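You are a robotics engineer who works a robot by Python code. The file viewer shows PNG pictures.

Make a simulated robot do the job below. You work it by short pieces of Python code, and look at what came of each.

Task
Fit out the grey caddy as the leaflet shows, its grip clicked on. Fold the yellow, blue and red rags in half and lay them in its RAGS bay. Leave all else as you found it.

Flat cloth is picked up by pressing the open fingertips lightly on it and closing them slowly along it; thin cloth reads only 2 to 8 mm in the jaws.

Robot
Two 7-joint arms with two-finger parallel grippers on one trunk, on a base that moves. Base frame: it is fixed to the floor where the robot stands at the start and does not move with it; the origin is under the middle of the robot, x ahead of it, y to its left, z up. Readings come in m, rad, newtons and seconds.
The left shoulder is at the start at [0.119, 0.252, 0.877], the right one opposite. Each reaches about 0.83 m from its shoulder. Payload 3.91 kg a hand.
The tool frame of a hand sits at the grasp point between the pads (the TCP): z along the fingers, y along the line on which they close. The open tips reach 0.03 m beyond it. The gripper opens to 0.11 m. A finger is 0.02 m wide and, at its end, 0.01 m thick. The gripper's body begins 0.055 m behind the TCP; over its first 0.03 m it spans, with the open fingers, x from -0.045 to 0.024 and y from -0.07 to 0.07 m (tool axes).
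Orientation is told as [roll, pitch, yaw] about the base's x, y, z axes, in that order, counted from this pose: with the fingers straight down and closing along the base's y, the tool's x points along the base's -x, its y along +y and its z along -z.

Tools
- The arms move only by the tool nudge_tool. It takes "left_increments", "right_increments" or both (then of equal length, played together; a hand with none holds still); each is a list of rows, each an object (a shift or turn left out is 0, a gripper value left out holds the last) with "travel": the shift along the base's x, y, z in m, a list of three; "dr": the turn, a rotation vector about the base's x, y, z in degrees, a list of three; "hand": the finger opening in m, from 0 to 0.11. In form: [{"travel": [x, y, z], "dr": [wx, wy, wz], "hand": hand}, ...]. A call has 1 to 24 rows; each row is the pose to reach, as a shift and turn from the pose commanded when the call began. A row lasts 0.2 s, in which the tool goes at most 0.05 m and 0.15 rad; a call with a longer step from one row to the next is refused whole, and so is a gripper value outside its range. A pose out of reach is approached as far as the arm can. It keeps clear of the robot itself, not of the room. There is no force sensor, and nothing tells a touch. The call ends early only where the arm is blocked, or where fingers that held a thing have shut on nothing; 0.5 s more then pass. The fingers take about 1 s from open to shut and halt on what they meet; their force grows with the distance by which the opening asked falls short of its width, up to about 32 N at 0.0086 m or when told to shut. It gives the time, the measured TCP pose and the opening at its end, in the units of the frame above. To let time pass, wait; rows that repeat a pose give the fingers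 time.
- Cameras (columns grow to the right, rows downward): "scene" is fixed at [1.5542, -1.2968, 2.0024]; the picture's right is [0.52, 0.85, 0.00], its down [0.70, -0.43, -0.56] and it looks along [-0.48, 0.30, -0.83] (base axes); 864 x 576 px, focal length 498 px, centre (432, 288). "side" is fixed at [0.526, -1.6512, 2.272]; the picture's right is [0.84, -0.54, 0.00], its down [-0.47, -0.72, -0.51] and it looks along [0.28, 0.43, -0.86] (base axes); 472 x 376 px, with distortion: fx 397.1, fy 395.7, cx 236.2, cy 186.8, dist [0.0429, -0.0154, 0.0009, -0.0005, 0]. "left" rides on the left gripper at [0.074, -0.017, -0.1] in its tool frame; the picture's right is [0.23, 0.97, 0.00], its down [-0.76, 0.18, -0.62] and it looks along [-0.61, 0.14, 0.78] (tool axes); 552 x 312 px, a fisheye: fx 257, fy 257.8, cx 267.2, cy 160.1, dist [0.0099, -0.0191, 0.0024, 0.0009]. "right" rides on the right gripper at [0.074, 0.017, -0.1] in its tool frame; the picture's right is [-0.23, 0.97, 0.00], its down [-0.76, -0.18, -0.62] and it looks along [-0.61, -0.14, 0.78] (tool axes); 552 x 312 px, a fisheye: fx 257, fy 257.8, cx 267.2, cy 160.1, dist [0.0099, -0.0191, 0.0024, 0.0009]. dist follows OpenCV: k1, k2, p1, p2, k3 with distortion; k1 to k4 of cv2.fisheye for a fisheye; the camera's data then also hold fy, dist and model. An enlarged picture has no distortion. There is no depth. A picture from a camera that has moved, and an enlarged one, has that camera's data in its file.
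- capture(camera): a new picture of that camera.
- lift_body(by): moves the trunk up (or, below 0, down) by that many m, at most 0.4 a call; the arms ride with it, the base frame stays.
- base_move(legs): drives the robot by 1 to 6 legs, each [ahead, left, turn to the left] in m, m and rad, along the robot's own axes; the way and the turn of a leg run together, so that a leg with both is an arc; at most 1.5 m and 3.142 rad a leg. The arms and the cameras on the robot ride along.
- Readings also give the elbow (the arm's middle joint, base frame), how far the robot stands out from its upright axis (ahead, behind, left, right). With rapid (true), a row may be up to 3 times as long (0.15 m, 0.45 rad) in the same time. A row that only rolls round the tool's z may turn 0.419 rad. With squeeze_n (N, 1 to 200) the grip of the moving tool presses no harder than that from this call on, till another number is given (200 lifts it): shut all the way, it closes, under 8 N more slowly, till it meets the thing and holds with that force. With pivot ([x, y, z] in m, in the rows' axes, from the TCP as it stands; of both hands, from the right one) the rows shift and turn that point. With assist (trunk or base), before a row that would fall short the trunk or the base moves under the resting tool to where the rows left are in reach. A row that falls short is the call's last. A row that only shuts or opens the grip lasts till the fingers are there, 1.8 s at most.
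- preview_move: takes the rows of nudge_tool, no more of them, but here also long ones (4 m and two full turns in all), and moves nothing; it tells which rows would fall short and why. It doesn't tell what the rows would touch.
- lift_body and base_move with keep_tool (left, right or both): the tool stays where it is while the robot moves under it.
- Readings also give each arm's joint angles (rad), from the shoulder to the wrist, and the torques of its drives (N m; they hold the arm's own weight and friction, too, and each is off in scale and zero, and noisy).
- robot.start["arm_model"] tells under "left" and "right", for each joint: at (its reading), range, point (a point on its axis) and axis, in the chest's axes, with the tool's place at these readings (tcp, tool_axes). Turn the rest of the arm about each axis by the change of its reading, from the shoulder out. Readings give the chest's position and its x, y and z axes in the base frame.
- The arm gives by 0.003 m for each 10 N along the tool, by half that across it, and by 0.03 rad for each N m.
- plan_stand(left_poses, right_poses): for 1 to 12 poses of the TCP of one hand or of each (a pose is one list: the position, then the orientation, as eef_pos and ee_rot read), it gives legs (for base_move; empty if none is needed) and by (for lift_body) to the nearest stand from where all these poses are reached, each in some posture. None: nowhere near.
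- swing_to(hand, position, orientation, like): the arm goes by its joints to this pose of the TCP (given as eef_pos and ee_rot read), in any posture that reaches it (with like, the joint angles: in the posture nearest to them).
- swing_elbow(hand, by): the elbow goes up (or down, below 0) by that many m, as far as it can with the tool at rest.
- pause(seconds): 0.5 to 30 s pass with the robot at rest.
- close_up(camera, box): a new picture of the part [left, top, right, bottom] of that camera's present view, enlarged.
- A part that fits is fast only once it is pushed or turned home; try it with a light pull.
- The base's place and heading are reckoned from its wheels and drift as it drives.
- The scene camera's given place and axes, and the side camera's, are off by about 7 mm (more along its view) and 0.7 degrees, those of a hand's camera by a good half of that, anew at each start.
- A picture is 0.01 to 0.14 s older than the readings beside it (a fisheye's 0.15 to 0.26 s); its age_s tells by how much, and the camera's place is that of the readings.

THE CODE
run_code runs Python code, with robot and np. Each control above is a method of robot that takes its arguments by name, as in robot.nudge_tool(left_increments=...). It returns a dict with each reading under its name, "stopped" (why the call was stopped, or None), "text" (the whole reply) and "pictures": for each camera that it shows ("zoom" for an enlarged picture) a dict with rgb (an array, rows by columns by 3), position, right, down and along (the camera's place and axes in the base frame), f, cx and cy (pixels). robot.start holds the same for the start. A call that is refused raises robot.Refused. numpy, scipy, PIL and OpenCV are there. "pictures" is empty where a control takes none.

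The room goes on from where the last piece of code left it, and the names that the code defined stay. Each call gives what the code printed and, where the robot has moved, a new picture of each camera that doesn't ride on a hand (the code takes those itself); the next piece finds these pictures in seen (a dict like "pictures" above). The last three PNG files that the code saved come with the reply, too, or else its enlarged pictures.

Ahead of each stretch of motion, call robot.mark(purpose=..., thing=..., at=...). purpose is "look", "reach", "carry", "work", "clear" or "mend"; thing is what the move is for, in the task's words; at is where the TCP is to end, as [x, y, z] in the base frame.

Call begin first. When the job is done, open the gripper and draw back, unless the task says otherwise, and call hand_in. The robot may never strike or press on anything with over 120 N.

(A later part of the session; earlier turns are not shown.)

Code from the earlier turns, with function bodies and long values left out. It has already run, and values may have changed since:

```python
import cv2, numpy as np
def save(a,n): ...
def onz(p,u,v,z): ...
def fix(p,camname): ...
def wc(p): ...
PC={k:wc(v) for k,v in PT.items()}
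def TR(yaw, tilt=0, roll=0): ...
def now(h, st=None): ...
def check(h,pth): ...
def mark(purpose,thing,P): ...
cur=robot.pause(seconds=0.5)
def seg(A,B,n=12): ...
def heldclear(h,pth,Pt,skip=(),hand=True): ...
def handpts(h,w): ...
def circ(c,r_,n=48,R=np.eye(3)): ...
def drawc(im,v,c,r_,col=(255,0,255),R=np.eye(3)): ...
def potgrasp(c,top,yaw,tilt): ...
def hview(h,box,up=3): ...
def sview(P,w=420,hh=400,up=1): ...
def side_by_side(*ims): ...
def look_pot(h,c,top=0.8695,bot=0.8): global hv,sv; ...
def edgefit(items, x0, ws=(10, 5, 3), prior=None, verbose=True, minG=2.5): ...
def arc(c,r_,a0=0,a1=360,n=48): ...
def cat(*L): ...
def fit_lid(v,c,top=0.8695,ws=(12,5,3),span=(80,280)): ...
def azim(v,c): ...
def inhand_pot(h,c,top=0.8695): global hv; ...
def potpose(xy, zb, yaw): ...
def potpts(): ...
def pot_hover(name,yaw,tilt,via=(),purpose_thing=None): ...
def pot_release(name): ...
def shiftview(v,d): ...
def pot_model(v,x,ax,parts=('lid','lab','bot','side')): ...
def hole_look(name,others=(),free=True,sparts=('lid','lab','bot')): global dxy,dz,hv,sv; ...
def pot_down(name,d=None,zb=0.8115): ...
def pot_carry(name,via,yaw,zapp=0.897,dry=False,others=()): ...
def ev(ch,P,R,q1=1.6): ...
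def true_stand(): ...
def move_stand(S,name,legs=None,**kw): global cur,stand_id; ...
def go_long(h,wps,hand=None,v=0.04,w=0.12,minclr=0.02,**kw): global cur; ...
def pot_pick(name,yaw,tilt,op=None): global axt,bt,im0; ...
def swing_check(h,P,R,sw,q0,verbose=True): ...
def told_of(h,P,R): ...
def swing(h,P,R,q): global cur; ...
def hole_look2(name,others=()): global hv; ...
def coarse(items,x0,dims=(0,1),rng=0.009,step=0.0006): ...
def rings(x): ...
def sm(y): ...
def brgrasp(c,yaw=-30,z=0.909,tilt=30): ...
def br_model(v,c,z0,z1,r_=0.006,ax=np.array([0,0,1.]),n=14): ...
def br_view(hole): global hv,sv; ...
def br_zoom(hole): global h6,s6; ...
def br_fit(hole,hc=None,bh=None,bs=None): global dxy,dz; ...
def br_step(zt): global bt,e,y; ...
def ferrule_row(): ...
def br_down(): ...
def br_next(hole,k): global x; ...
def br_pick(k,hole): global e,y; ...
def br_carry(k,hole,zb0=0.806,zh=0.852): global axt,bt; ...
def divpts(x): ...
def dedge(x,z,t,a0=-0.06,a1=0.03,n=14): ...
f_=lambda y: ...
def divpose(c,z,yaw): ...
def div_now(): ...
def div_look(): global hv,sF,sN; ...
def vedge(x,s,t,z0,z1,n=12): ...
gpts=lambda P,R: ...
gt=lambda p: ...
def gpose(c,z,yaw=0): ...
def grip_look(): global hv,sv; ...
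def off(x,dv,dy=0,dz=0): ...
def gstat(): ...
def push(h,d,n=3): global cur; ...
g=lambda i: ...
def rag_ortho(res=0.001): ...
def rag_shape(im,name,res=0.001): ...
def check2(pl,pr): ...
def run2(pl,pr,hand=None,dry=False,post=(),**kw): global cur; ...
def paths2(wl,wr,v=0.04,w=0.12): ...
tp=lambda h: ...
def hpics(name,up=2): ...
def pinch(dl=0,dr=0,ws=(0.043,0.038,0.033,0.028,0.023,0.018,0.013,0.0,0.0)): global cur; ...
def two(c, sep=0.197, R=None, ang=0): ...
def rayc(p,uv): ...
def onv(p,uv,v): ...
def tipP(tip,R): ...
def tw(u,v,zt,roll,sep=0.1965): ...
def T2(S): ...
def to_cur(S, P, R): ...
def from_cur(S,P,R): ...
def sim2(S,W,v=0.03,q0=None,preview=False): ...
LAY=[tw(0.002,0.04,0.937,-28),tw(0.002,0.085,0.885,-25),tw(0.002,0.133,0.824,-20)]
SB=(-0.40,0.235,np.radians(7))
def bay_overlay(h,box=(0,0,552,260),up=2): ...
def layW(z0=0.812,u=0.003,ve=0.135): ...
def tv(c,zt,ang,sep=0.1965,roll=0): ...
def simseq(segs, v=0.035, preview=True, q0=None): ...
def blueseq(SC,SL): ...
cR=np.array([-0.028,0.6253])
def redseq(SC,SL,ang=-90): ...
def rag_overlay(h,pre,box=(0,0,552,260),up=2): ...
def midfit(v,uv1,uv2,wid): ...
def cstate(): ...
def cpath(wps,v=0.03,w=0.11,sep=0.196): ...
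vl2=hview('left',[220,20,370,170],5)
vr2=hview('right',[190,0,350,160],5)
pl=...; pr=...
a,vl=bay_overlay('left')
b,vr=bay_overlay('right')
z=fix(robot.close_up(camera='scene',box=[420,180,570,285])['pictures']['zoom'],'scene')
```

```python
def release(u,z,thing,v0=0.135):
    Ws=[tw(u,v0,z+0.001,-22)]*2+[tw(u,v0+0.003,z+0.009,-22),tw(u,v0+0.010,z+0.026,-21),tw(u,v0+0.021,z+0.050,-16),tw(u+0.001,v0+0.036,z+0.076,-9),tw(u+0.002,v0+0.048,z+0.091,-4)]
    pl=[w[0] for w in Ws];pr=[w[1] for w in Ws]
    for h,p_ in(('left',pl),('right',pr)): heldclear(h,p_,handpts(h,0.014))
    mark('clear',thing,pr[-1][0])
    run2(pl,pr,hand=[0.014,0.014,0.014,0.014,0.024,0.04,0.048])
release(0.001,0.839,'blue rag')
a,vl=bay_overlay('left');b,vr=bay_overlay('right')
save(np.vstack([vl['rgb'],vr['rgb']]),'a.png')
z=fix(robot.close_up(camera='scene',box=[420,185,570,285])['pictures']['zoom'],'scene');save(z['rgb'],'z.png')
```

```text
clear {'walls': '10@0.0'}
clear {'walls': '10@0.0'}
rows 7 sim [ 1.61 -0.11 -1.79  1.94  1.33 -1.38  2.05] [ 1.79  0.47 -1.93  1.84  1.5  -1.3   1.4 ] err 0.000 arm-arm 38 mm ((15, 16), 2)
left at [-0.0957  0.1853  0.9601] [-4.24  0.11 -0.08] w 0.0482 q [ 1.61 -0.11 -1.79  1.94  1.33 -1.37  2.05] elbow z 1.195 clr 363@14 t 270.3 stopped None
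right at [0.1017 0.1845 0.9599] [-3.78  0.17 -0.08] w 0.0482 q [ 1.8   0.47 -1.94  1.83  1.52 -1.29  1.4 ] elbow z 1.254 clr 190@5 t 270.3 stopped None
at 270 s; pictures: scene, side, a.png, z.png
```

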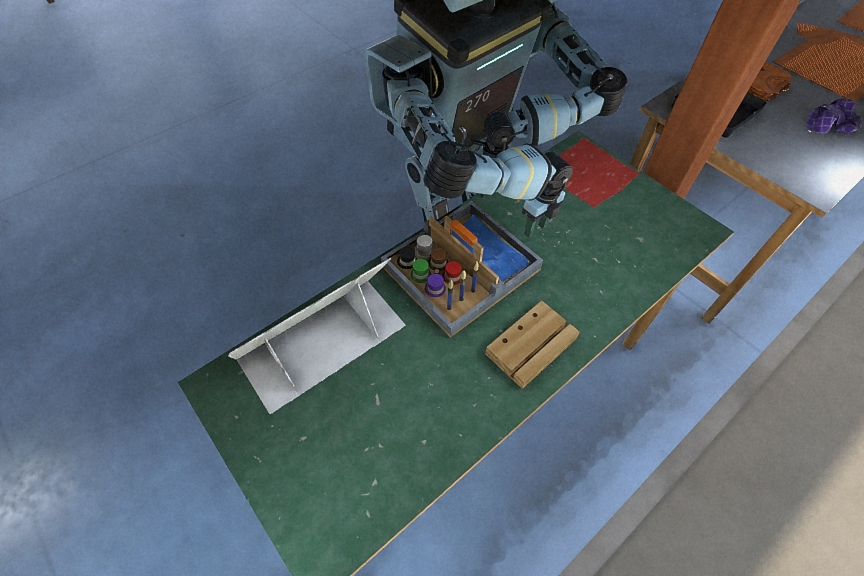

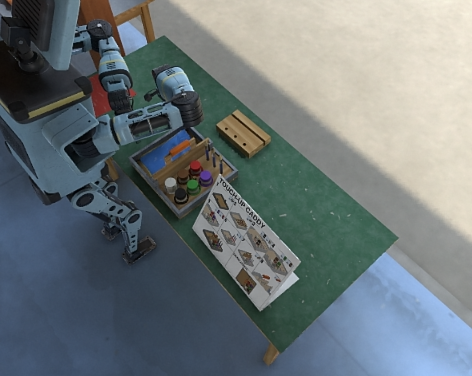

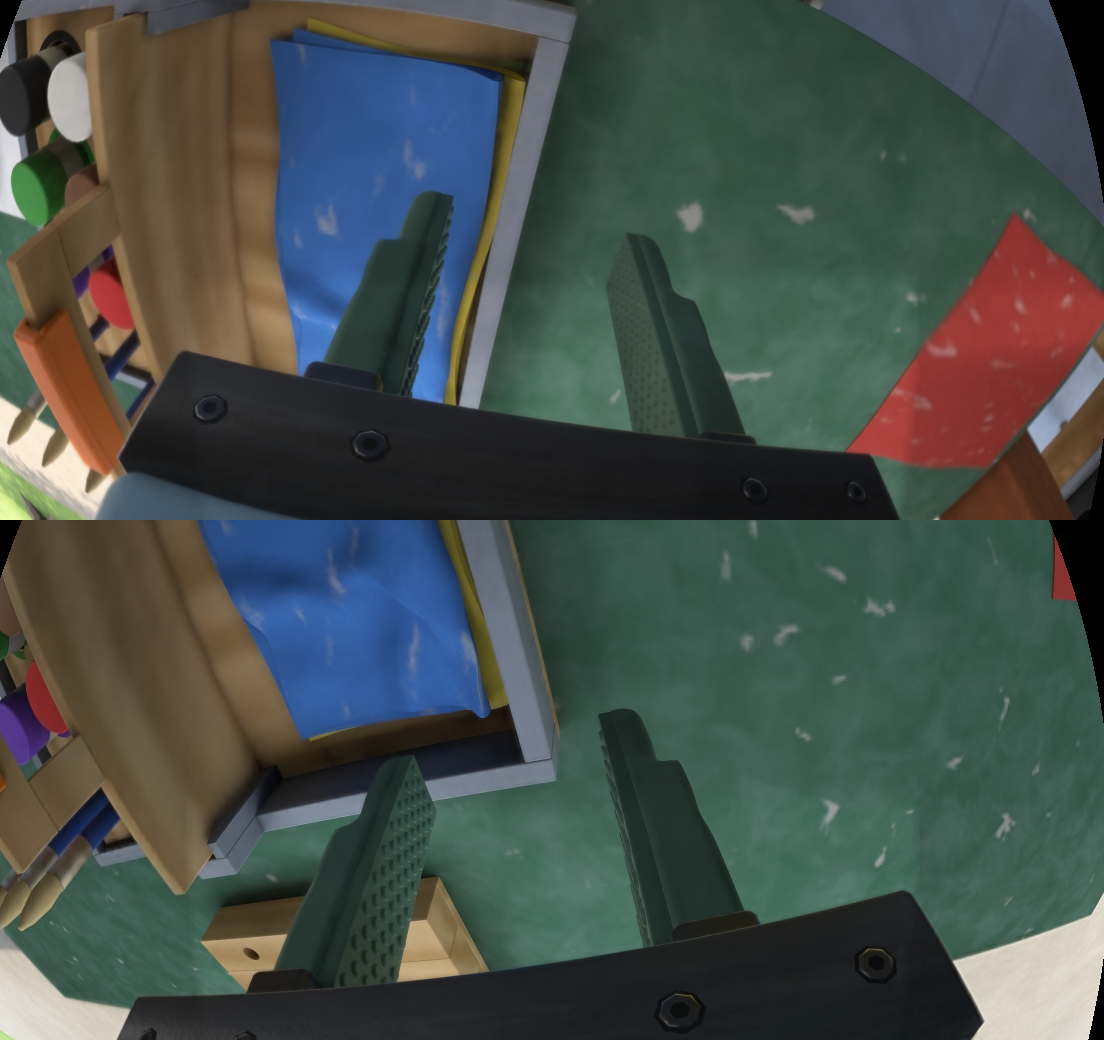

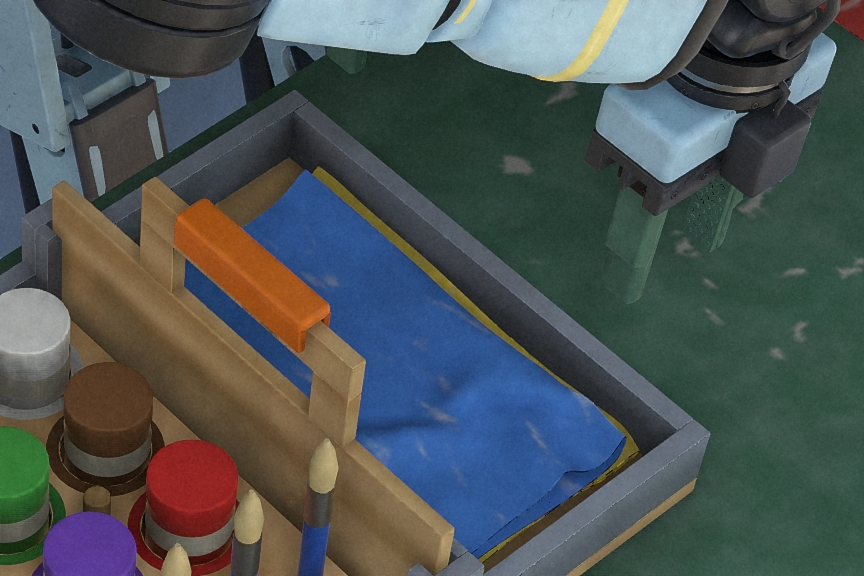

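```python
print({k:np.round(PC['r'+k],4) for k in('NL','FL','FR','NR')})
def redB(SR,SL): return [(SR,[tv([-0.028,0.58],0.90,0),tv(cR,0.83,0),tv(cR,0.797,0),tv(cR,0.90,0),tv(cR-[-0.01,0.06],0.985,0)]),(SL,[tv([0.003,0.17],0.985,0,roll=-6),tw(0.003,0.03,0.945,-28)]+LAY[1:])]
for SR in[(-0.42,0.60,0.17),(-0.40,0.55,0.17),(-0.40,0.50,0.26),(-0.40,0.45,0.35),(-0.40,0.50,0.17),(-0.42,0.42,0.45)]:
    print(SR,[from_cur(SR,*now(h))[0].round(3) for h in('left','right')]);log=simseq(redB(SR,SB))
save(np.zeros((8,8,3),np.uint8),'n.png')
```

```text
{'NL': array([-0.1592,  0.7526,  0.8008]), 'FL': array([0.0897, 0.7532, 0.8009]), 'FR': array([0.0955, 0.5054, 0.8006]), 'NR': array([-0.1552,  0.5041,  0.8008])}
(-0.42, 0.6, 0.17) [array([-0.192,  0.527,  0.96 ]), array([0.003, 0.554, 0.96 ])]
n 23 err (0.0002, 6) arm-arm (0.037, 4) margins {'left': (0.24, 2, 16), 'right': (0.45, 6, 17)}
   k 1 every row is in reach
(-0.4, 0.55, 0.17) [array([-0.172,  0.477,  0.96 ]), array([0.023, 0.504, 0.96 ])]
n 24 err (0.0, 23) arm-arm (0.036, 5) margins {'left': (0.23, 2, 17), 'right': (0.44, 6, 18)}
   k 1 every row is in reach
(-0.4, 0.5, 0.26) [array([-0.167,  0.448,  0.96 ]), array([0.026, 0.492, 0.96 ])]
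n 26 err (0.0002, 25) arm-arm (0.035, 6) margins {'left': (0.23, 2, 19), 'right': (0.42, 2, 7)}
   k 2 every row is in reach
(-0.4, 0.45, 0.35) [array([-0.163,  0.419,  0.96 ]), array([0.025, 0.48 , 0.96 ])]
n 27 err (0.0002, 26) arm-arm (0.035, 7) margins {'left': (0.23, 2, 20), 'right': (0.37, 2, 7)}
   k 2 every row is in reach
(-0.4, 0.5, 0.17) [array([-0.172,  0.427,  0.96 ]), array([0.023, 0.454, 0.96 ])]
n 27 err (0.0002, 8) arm-arm (0.036, 6) margins {'left': (0.23, 2, 20), 'right': (0.28, 2, 7)}
   k 2 every row is in reach
(-0.42, 0.42, 0.45) [array([-0.181,  0.413,  0.96 ]), array([-0.   ,  0.492,  0.96 ])]
n 27 err (0.0002, 26) arm-arm (0.031, 15) margins {'left': (0.23, 2, 20), 'right': (0.39, 2, 7)}
   k 2 every row is in reach
at 270 s; pictures: scene, side, n.png
```

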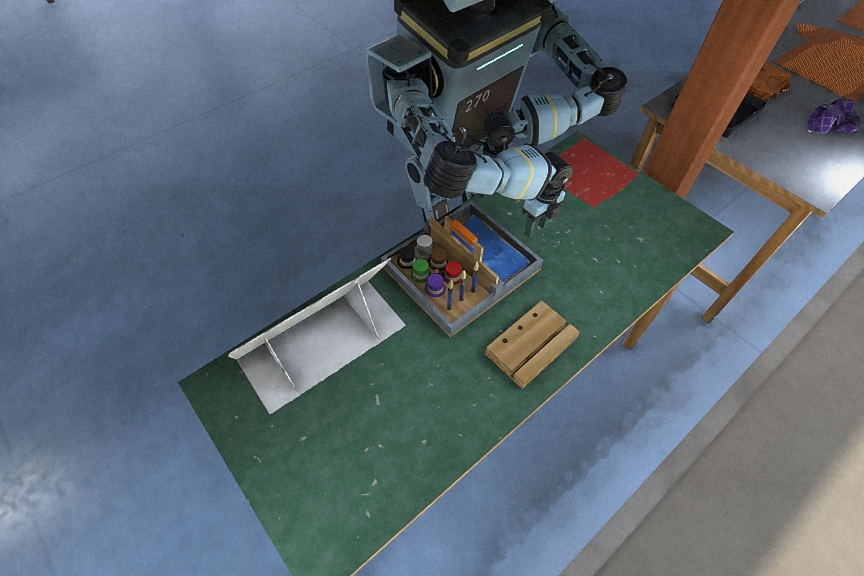

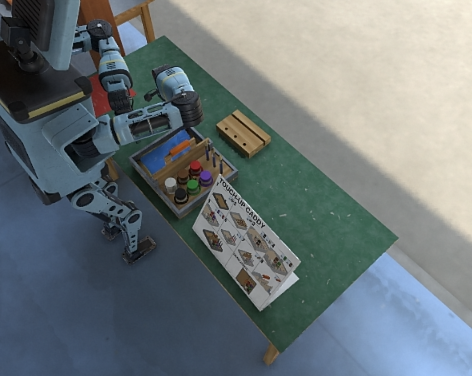

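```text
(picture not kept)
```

```python
SR=(-0.40,0.48,0.28)
RL_=np.array([-0.125,0.628,0.86]);RR_=np.array([0.0715,0.6285,0.86])
mark('reach','red rag',RR_)
move_stand(SR,'SR1')
pl,pr=cpath([(-0.035,0.57,0.885,3,0),(-0.0268,0.628,0.83,0.1,0)],v=0.042,sep=0.1965)
for h,p_ in(('left',pl),('right',pr)): check(h,p_)
run2(pl,pr)
a,vl=rag_overlay('left','r');b,vr=rag_overlay('right','r')
save(np.vstack([a,b]),'a.png')
```

```text
legs [[-0.058  0.203  0.248]] stand [-0.404  0.48   0.281] stopped None
left rows 7 sim q [ 1.57  0.36 -2.03  1.98  1.18 -1.17  1.46] err 0.000 leaflet clearance 639 mm (part 14,row 0)
right rows 7 sim q [ 1.54 -0.   -1.91  1.03  1.55 -1.17  1.35] err 0.000 leaflet clearance 440 mm (part 5,row 0)
rows 7 sim [ 1.57  0.36 -2.03  1.98  1.18 -1.17  1.46] [ 1.54 -0.   -1.91  1.03  1.55 -1.17  1.35] err 0.000 arm-arm 38 mm ((15, 16), 5)
left at [-0.125   0.6275  0.8592] [0.11 0.17 0.03] w 0.0482 q [ 1.56  0.36 -2.02  1.97  1.18 -1.18  1.45] elbow z 1.176 clr 791@14 t 275.0 stopped None
right at [0.0707 0.6276 0.86  ] [0.   0.29 0.03] w 0.0482 q [ 1.53  0.   -1.9   1.03  1.55 -1.18  1.35] elbow z 1.166 clr 531@3 t 275.0 stopped None
at 275 s; pictures: scene, side, a.png
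```

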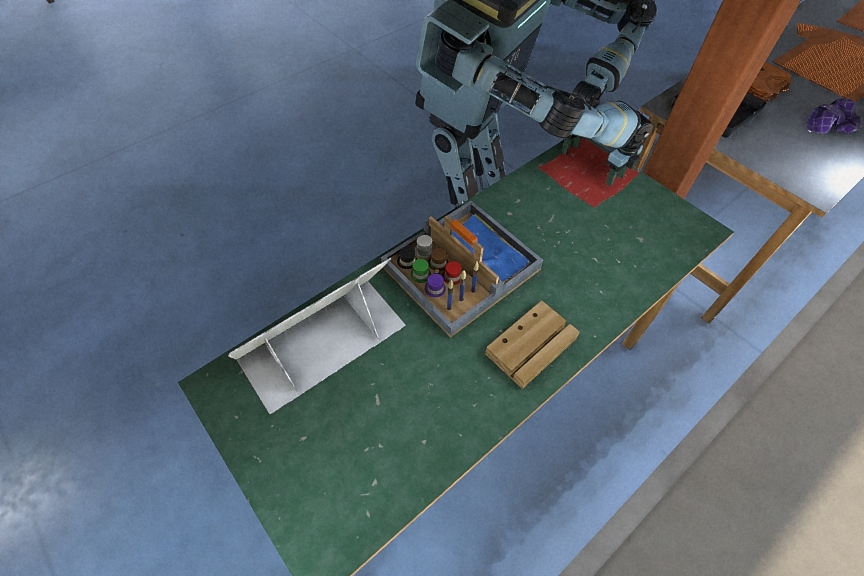

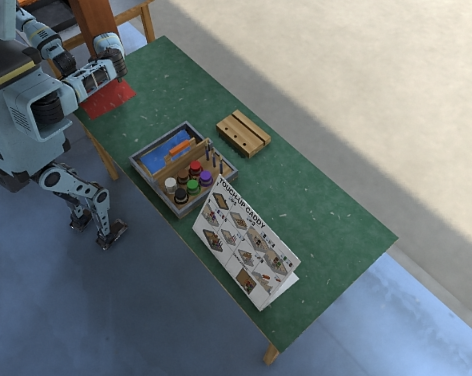

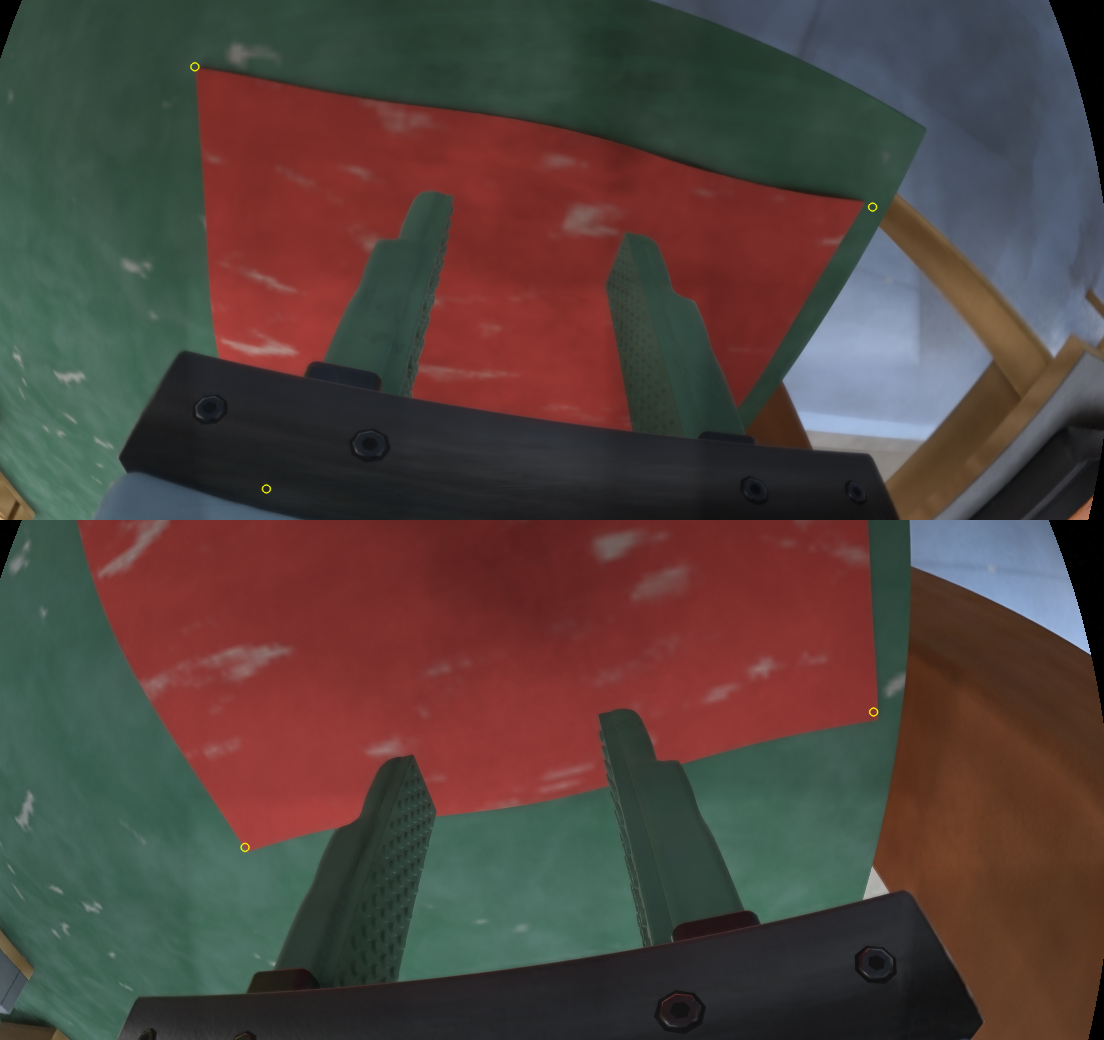

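```python
mL=midfit(vl,(196,67),(866,202),np.linalg.norm(PC['rNL']-PC['rNR']))
mR=midfit(vr,(247,332),(879,198),np.linalg.norm(PC['rFL']-PC['rFR']))
save(side_by_side(cv2.resize(vl['rgb'][30:110,150:250],None,fx=4,fy=4),cv2.resize(vl['rgb'][170:250,800:900],None,fx=4,fy=4),cv2.resize(vr['rgb'][290:370,190:290],None,fx=4,fy=4),cv2.resize(vr['rgb'][160:240,820:920],None,fx=4,fy=4)),'a.png')
```

```text
z 0.7978 [-0.1541  0.5027  0.7978] [-0.1592  0.7512  0.7978] mid [-0.1567  0.627   0.7978]
z 0.8028 [0.0969 0.5071 0.8028] [0.0916 0.7549 0.8028] mid [0.0942 0.631  0.8028]
at 275 s; pictures: a.png
```

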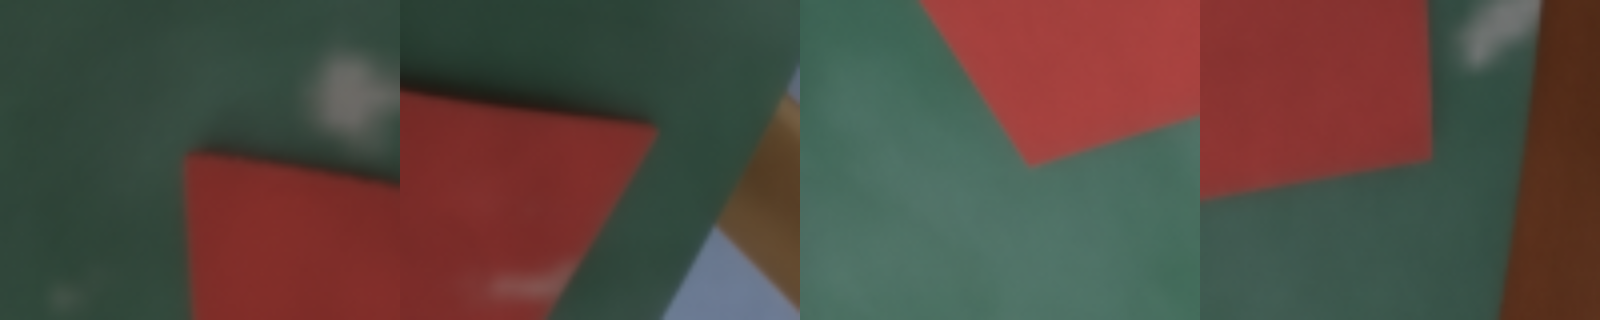

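```python
RLd=np.array([-0.1265,0.6268,0.8268]);RRd=np.array([0.070,0.6302,0.830])
mark('reach','red rag',RRd)
pl,pr=paths2([(RLd,TR(0.8))],[(RRd,TR(0.8))],v=0.012)
run2(pl,pr)
sl,sr=now('left')[0][2]-RLd[2],now('right')[0][2]-RRd[2];print('short',sl,sr)
if 0.0014<sl<0.005 and 0.0014<sr<0.005:
    mark('work','red rag',now('right')[0])
    pinch(0,0,ws=(0.043,0.038,0.033,0.028,0.023,0.018,0.013,0.0))
hpics('h.png')
z=fix(robot.close_up(camera='scene',box=[510,105,690,225])['pictures']['zoom'],'scene');save(z['rgb'],'z.png')
```

```text
rows 4 sim [ 1.5   0.35 -2.05  1.91  1.12 -1.14  1.46] [ 1.47 -0.04 -1.91  0.94  1.53 -1.14  1.3 ] err 0.000 arm-arm 39 mm ((15, 16), 0)
left at [-0.1264  0.6274  0.8307] [ 0.   -0.17  0.83] w 0.0482 q [ 1.52  0.34 -2.06  1.92  1.13 -1.13  1.47] elbow z 1.160 clr 789@14 t 276.3 stopped None
right at [0.071  0.63   0.8331] [-0.   -0.52  0.83] w 0.0482 q [ 1.47 -0.04 -1.91  0.95  1.52 -1.15  1.31] elbow z 1.148 clr 535@2 t 276.3 stopped None
short 0.0038598985685245335 0.0030598985685245106
left at [-0.1264  0.6261  0.8315] [ 0.   -0.17  0.61] w 0.0277 q [ 1.52  0.34 -2.06  1.92  1.13 -1.14  1.47] elbow z 1.160 clr 787@14 t 278.3 stopped stopped in row 4 (right hand): the held thing left the tool; the commanded pose is now the measured one
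right at [0.0713 0.6308 0.8336] [ 0.11 -0.69  0.89] w 0.0271 q [ 1.48 -0.03 -1.91  0.96  1.51 -1.15  1.32] elbow z 1.149 clr 534@2 t 278.3 stopped stopped in row 4 (right hand): the held thing left the tool; the commanded pose is now the measured one
at 278 s; pictures: scene, side, h.png, z.png
```

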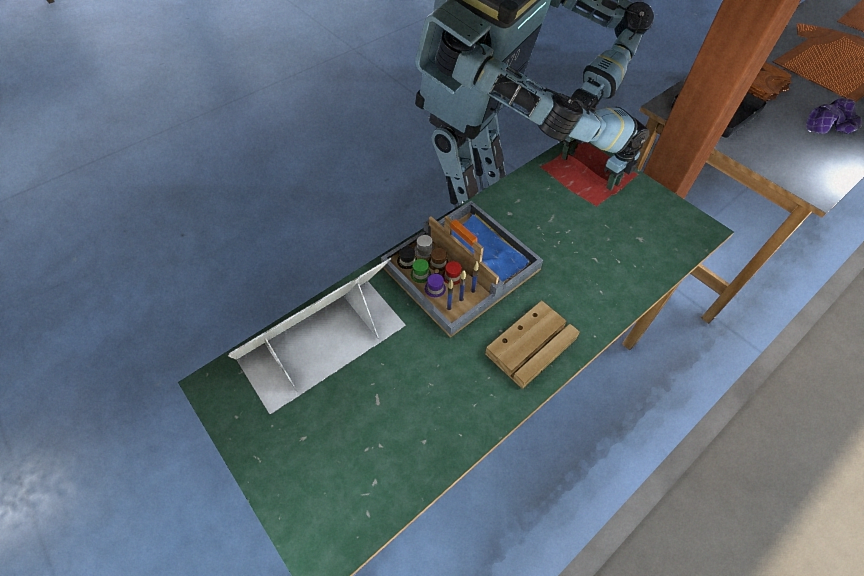

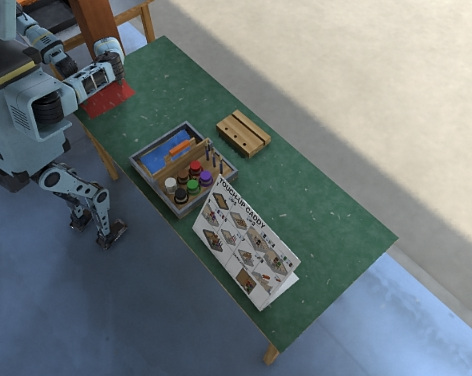

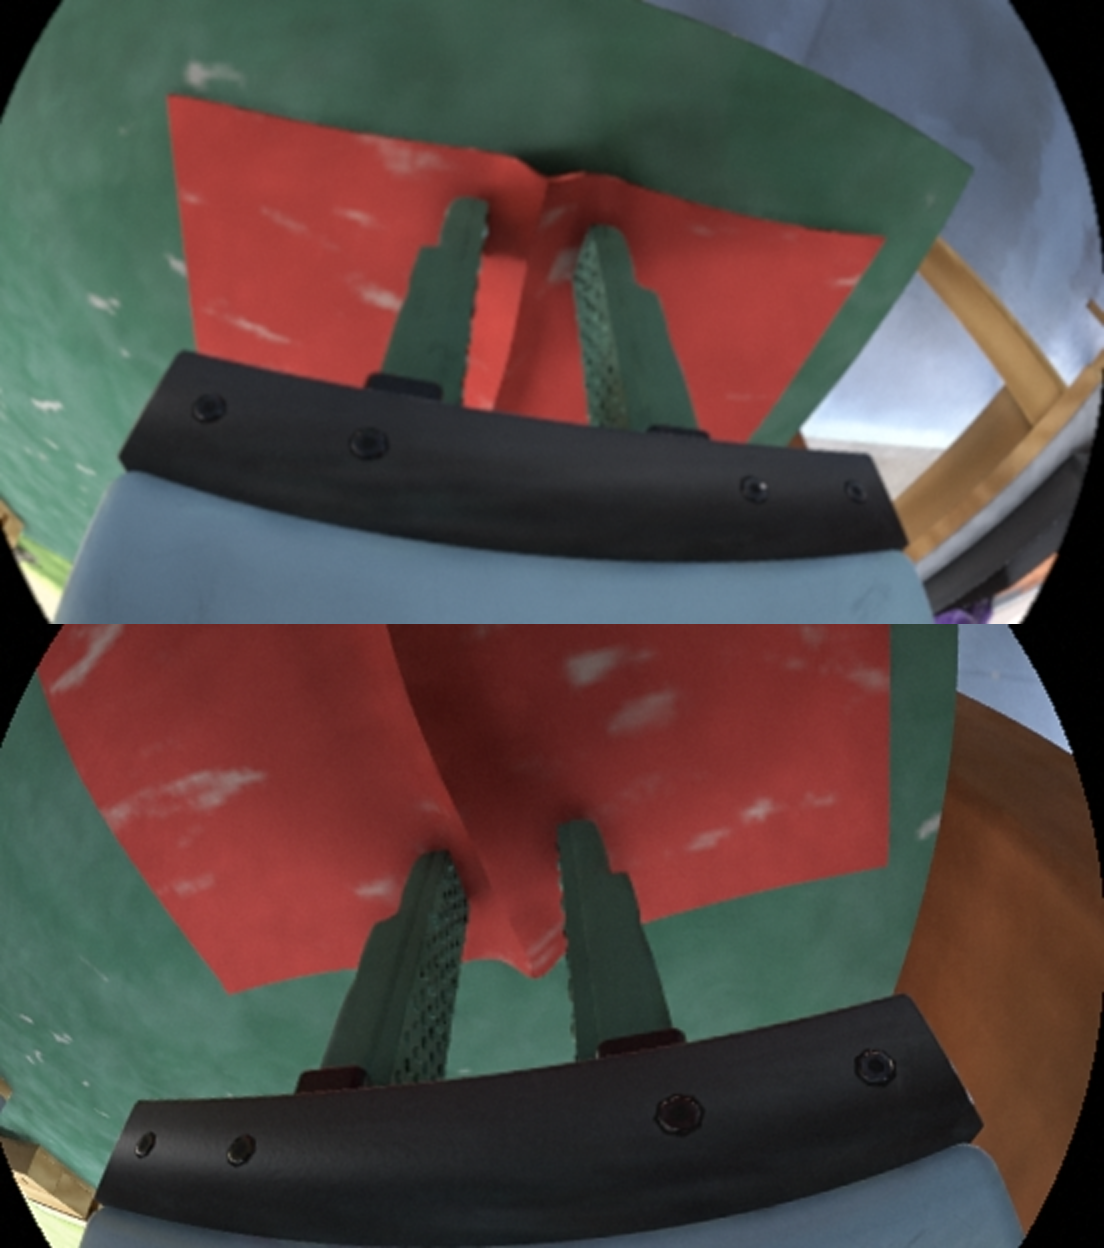

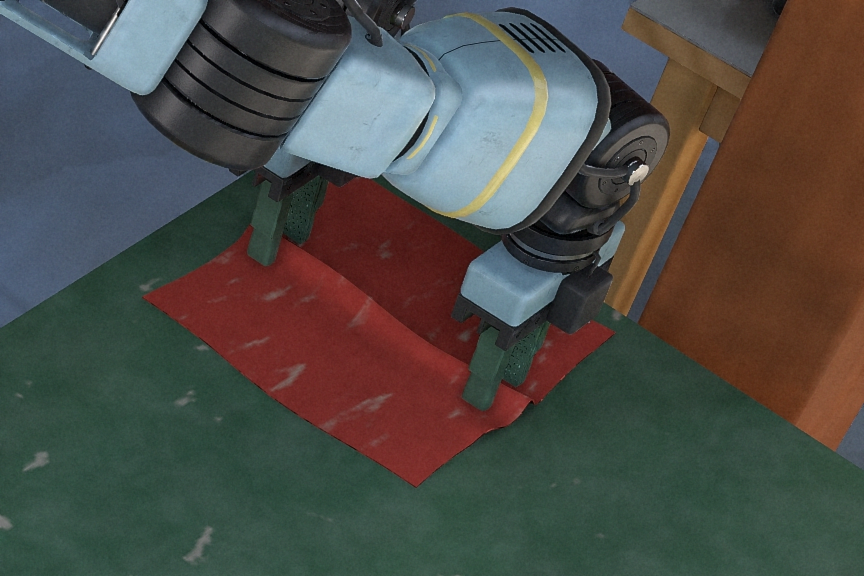

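```python
mark('work','red rag',now('right')[0])
pinch(-0.003,-0.003,ws=(0.027,0.021,0.016,0.012,0.0))
hpics('h.png')
z=fix(robot.close_up(camera='scene',box=[510,105,690,225])['pictures']['zoom'],'scene');save(z['rgb'],'z.png')
```

```text
left at [-0.1261  0.6253  0.8309] [-0.23 -0.29  0.61] w 0.0024 q [ 1.52  0.34 -2.06  1.92  1.13 -1.13  1.46] elbow z 1.159 clr 788@14 t 284.5 stopped None
right at [0.0716 0.6307 0.8331] [ 0.11 -0.8   0.95] w 0.0044 q [ 1.48 -0.04 -1.91  0.95  1.51 -1.14  1.31] elbow z 1.148 clr 534@2 t 284.5 stopped None
at 285 s; pictures: scene, side, h.png, z.png
```

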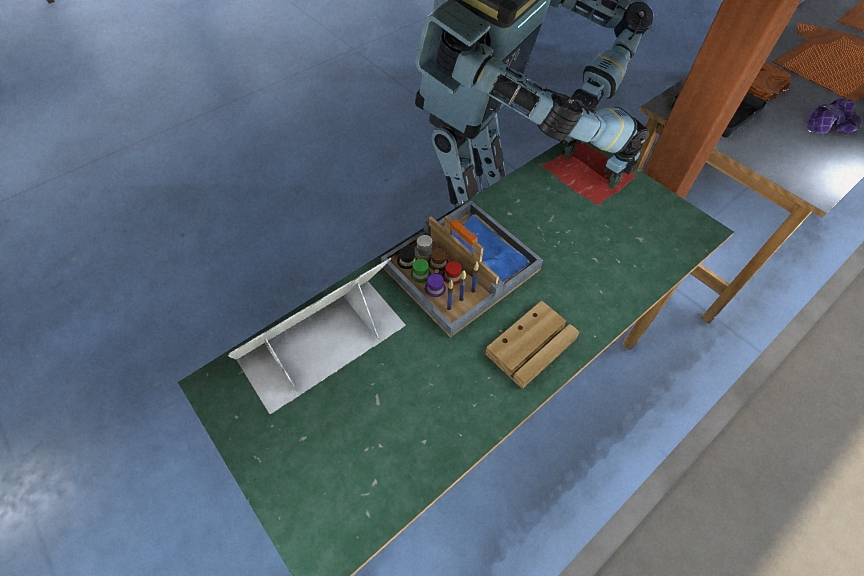

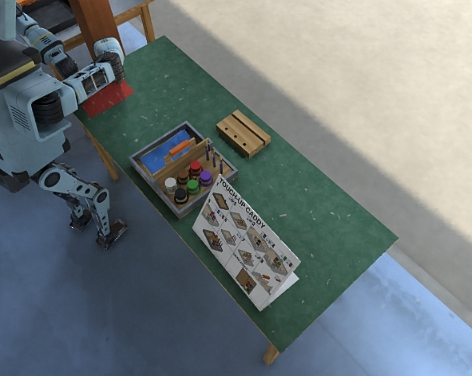

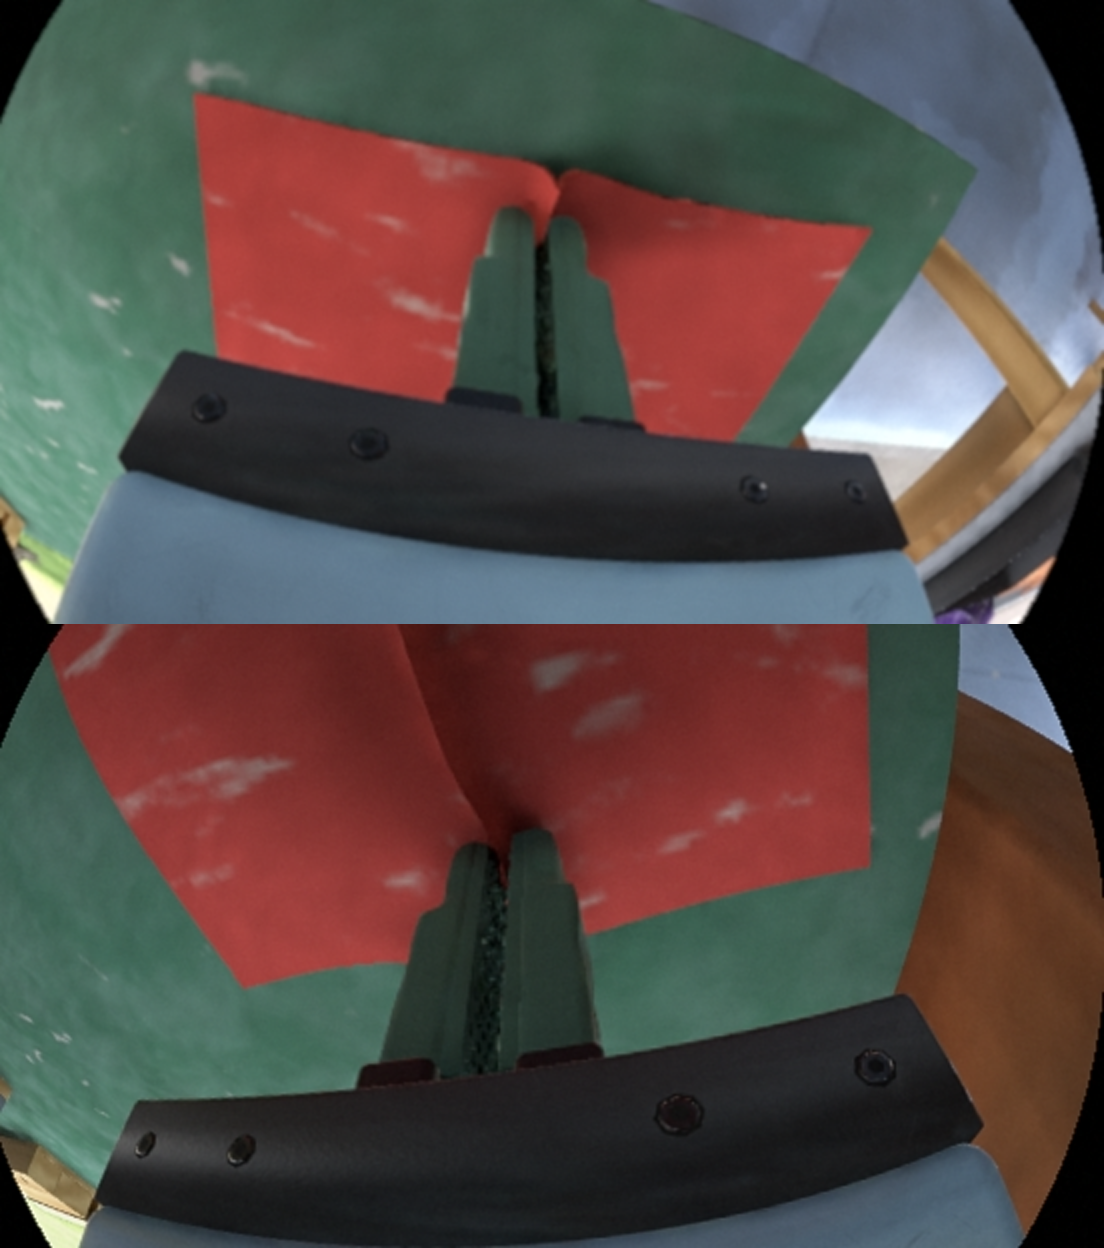

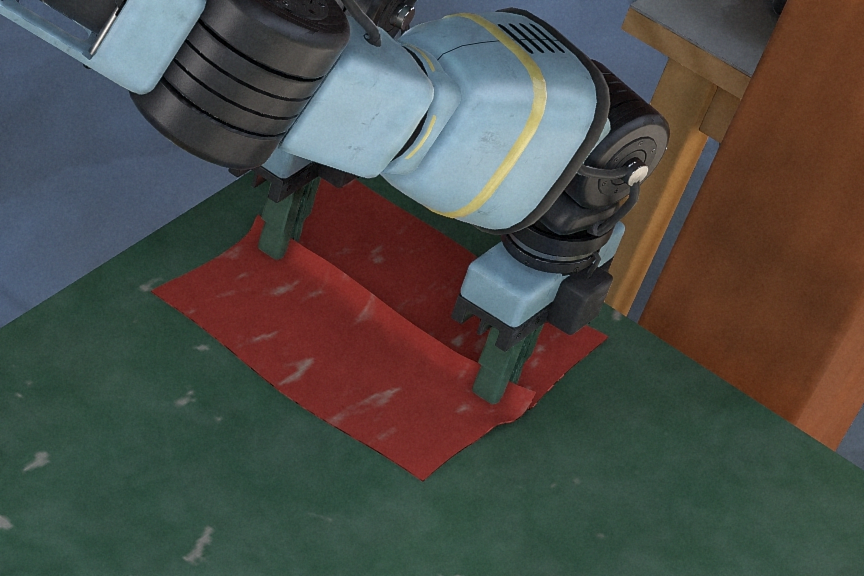

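```python
s0,sp=cstate();print(s0,sp)
Pm,Rm=to_cur(SB,np.array([0.0,0.23,0.987]),TR(0));am=np.degrees(true_stand()[2]-SB[2]);print(Pm,am)
pl,pr=cpath([(s0[0],s0[1],0.87,s0[3],0),(s0[0]+0.002,s0[1]-0.004,0.94,s0[3]+1,0),(Pm[0],Pm[1],0.988,am,0)],v=0.028,sep=0.1972)
mark('carry','red rag',pr[-1][0])
run2(pl,pr)
hpics('h.png')
z=fix(robot.close_up(camera='scene',box=[490,90,700,230])['pictures']['zoom'],'scene');save(z['rgb'],'z.png')
```

```text
[-0.027   0.628   0.802   1.6306 -0.0646] 0.19804855344162411
[-0.0086  0.5382  0.987 ] 9.075522301520516
rows 10 sim [ 1.81  0.11 -1.75  1.94  1.56 -1.39  1.71] [ 1.81  0.31 -1.78  1.46  1.65 -1.39  1.25] err 0.000 arm-arm 39 mm ((15, 16), 1)
left at [-0.106   0.5233  1.0148] [0.29 0.11 8.8 ] w 0.0022 q [ 1.81  0.1  -1.76  1.94  1.56 -1.39  1.71] elbow z 1.261 clr 696@14 t 287.0 stopped None
right at [0.0885 0.5545 1.0152] [-0.23  0.29  9.14] w 0.0022 q [ 1.79  0.31 -1.76  1.45  1.64 -1.4   1.25] elbow z 1.256 clr 480@4 t 287.0 stopped None
at 289 s; pictures: scene, side, h.png, z.png
```

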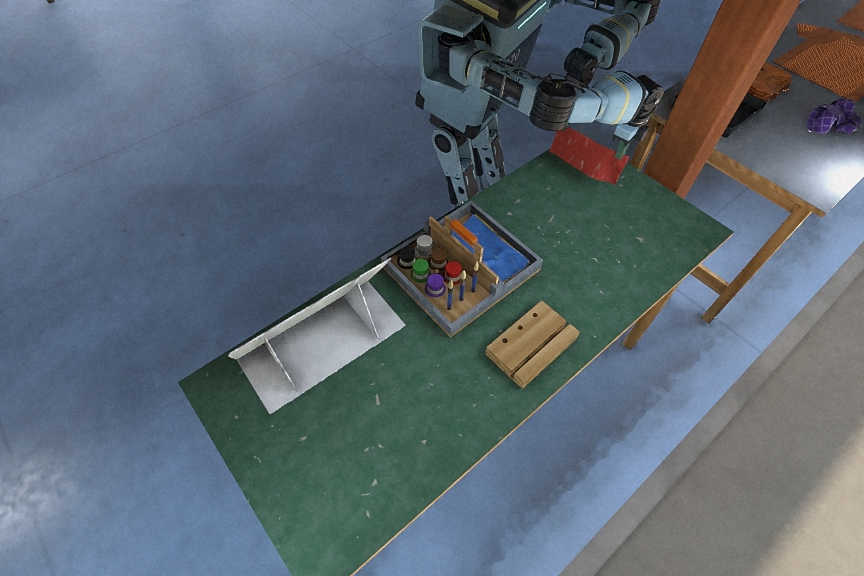

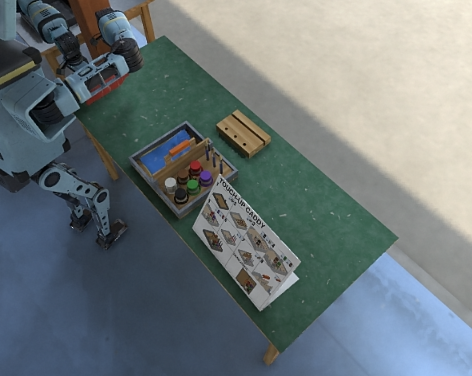

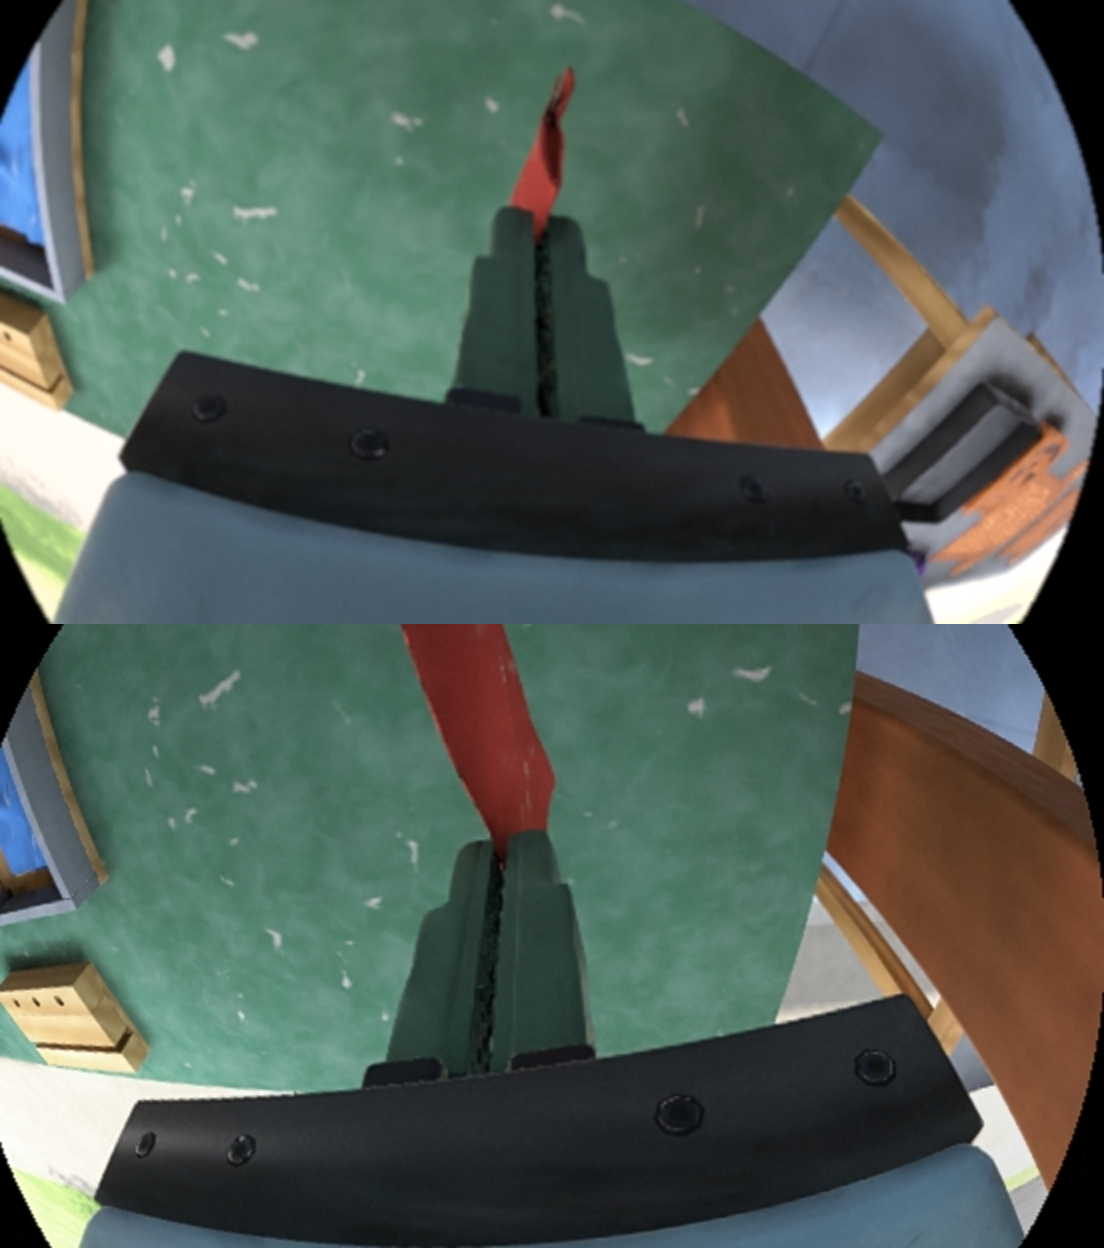

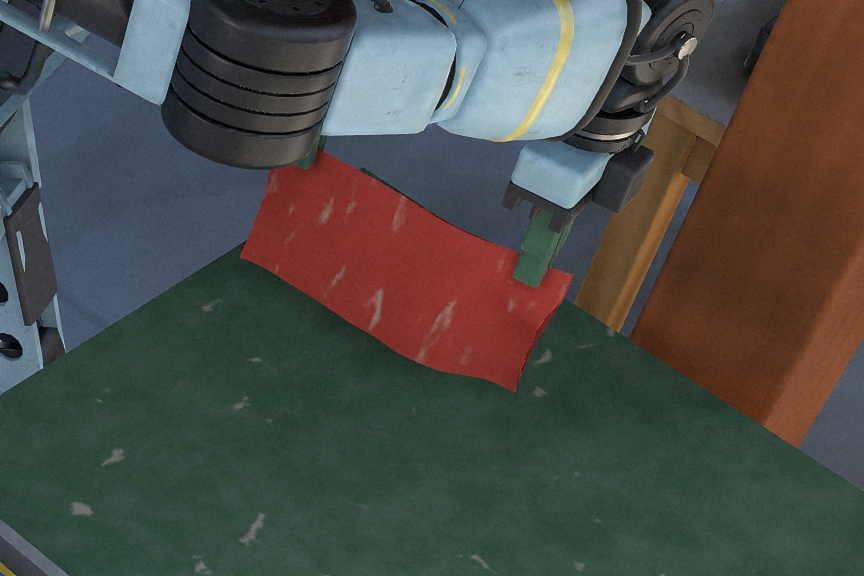

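```python
mark('carry','red rag',tw(0.002,0.034,0.944,-28)[1][0])
move_stand(SB,'SB2')
print(cstate())
pl,pr=cpath([(0.002,0.17,0.986,0,-7),(0.002,0.10,0.977,0,-17),(0.002,0.034,0.944,0,-28)],v=0.03,w=0.11,sep=0.1972)
for h,p_ in(('left',pl),('right',pr)): heldclear(h,p_,handpts(h,0.003)); check(h,p_)
if cur['stopped'] is None: run2(pl,pr)
a,vl=bay_overlay('left');b,vr=bay_overlay('right')
save(np.vstack([a,b]),'a.png')
z=fix(robot.close_up(camera='scene',box=[420,175,570,285])['pictures']['zoom'],'scene');save(z['rgb'],'z.png')
```

```text
legs [[-0.045 -0.241 -0.158]] stand [-0.398  0.23   0.131] stopped None
(array([0.0013, 0.2307, 0.9846, 0.1744, 0.0847]), 0.19644936373175714)
clear {'div': '25@7.5'}
left rows 8 sim q [ 1.55 -0.16 -1.73  1.62  1.3  -0.97  1.7 ] err 0.000 leaflet clearance 246 mm (part 20,row 7)
clear {'div': '27@7.5'}
right rows 8 sim q [ 1.84  0.5  -2.03  1.59  1.46 -1.61  1.22] err 0.000 leaflet clearance 178 mm (part 5,row 7)
rows 8 sim [ 1.55 -0.16 -1.73  1.62  1.3  -0.97  1.7 ] [ 1.84  0.5  -2.03  1.59  1.46 -1.61  1.22] err 0.000 arm-arm 39 mm ((15, 16), 7)
left at [-0.0963  0.0478  0.9699] [-27.9   -0.11  -0.08] w 0.0022 q [ 1.53 -0.15 -1.72  1.62  1.29 -0.99  1.7 ] elbow z 1.174 clr 245@20 t 295.7 stopped None
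right at [0.1003 0.0467 0.971 ] [-27.9   -0.11   0.03] w 0.0022 q [ 1.82  0.51 -2.01  1.59  1.45 -1.62  1.22] elbow z 1.257 clr 173@5 t 295.7 stopped None
at 297 s; pictures: scene, side, a.png, z.png
```

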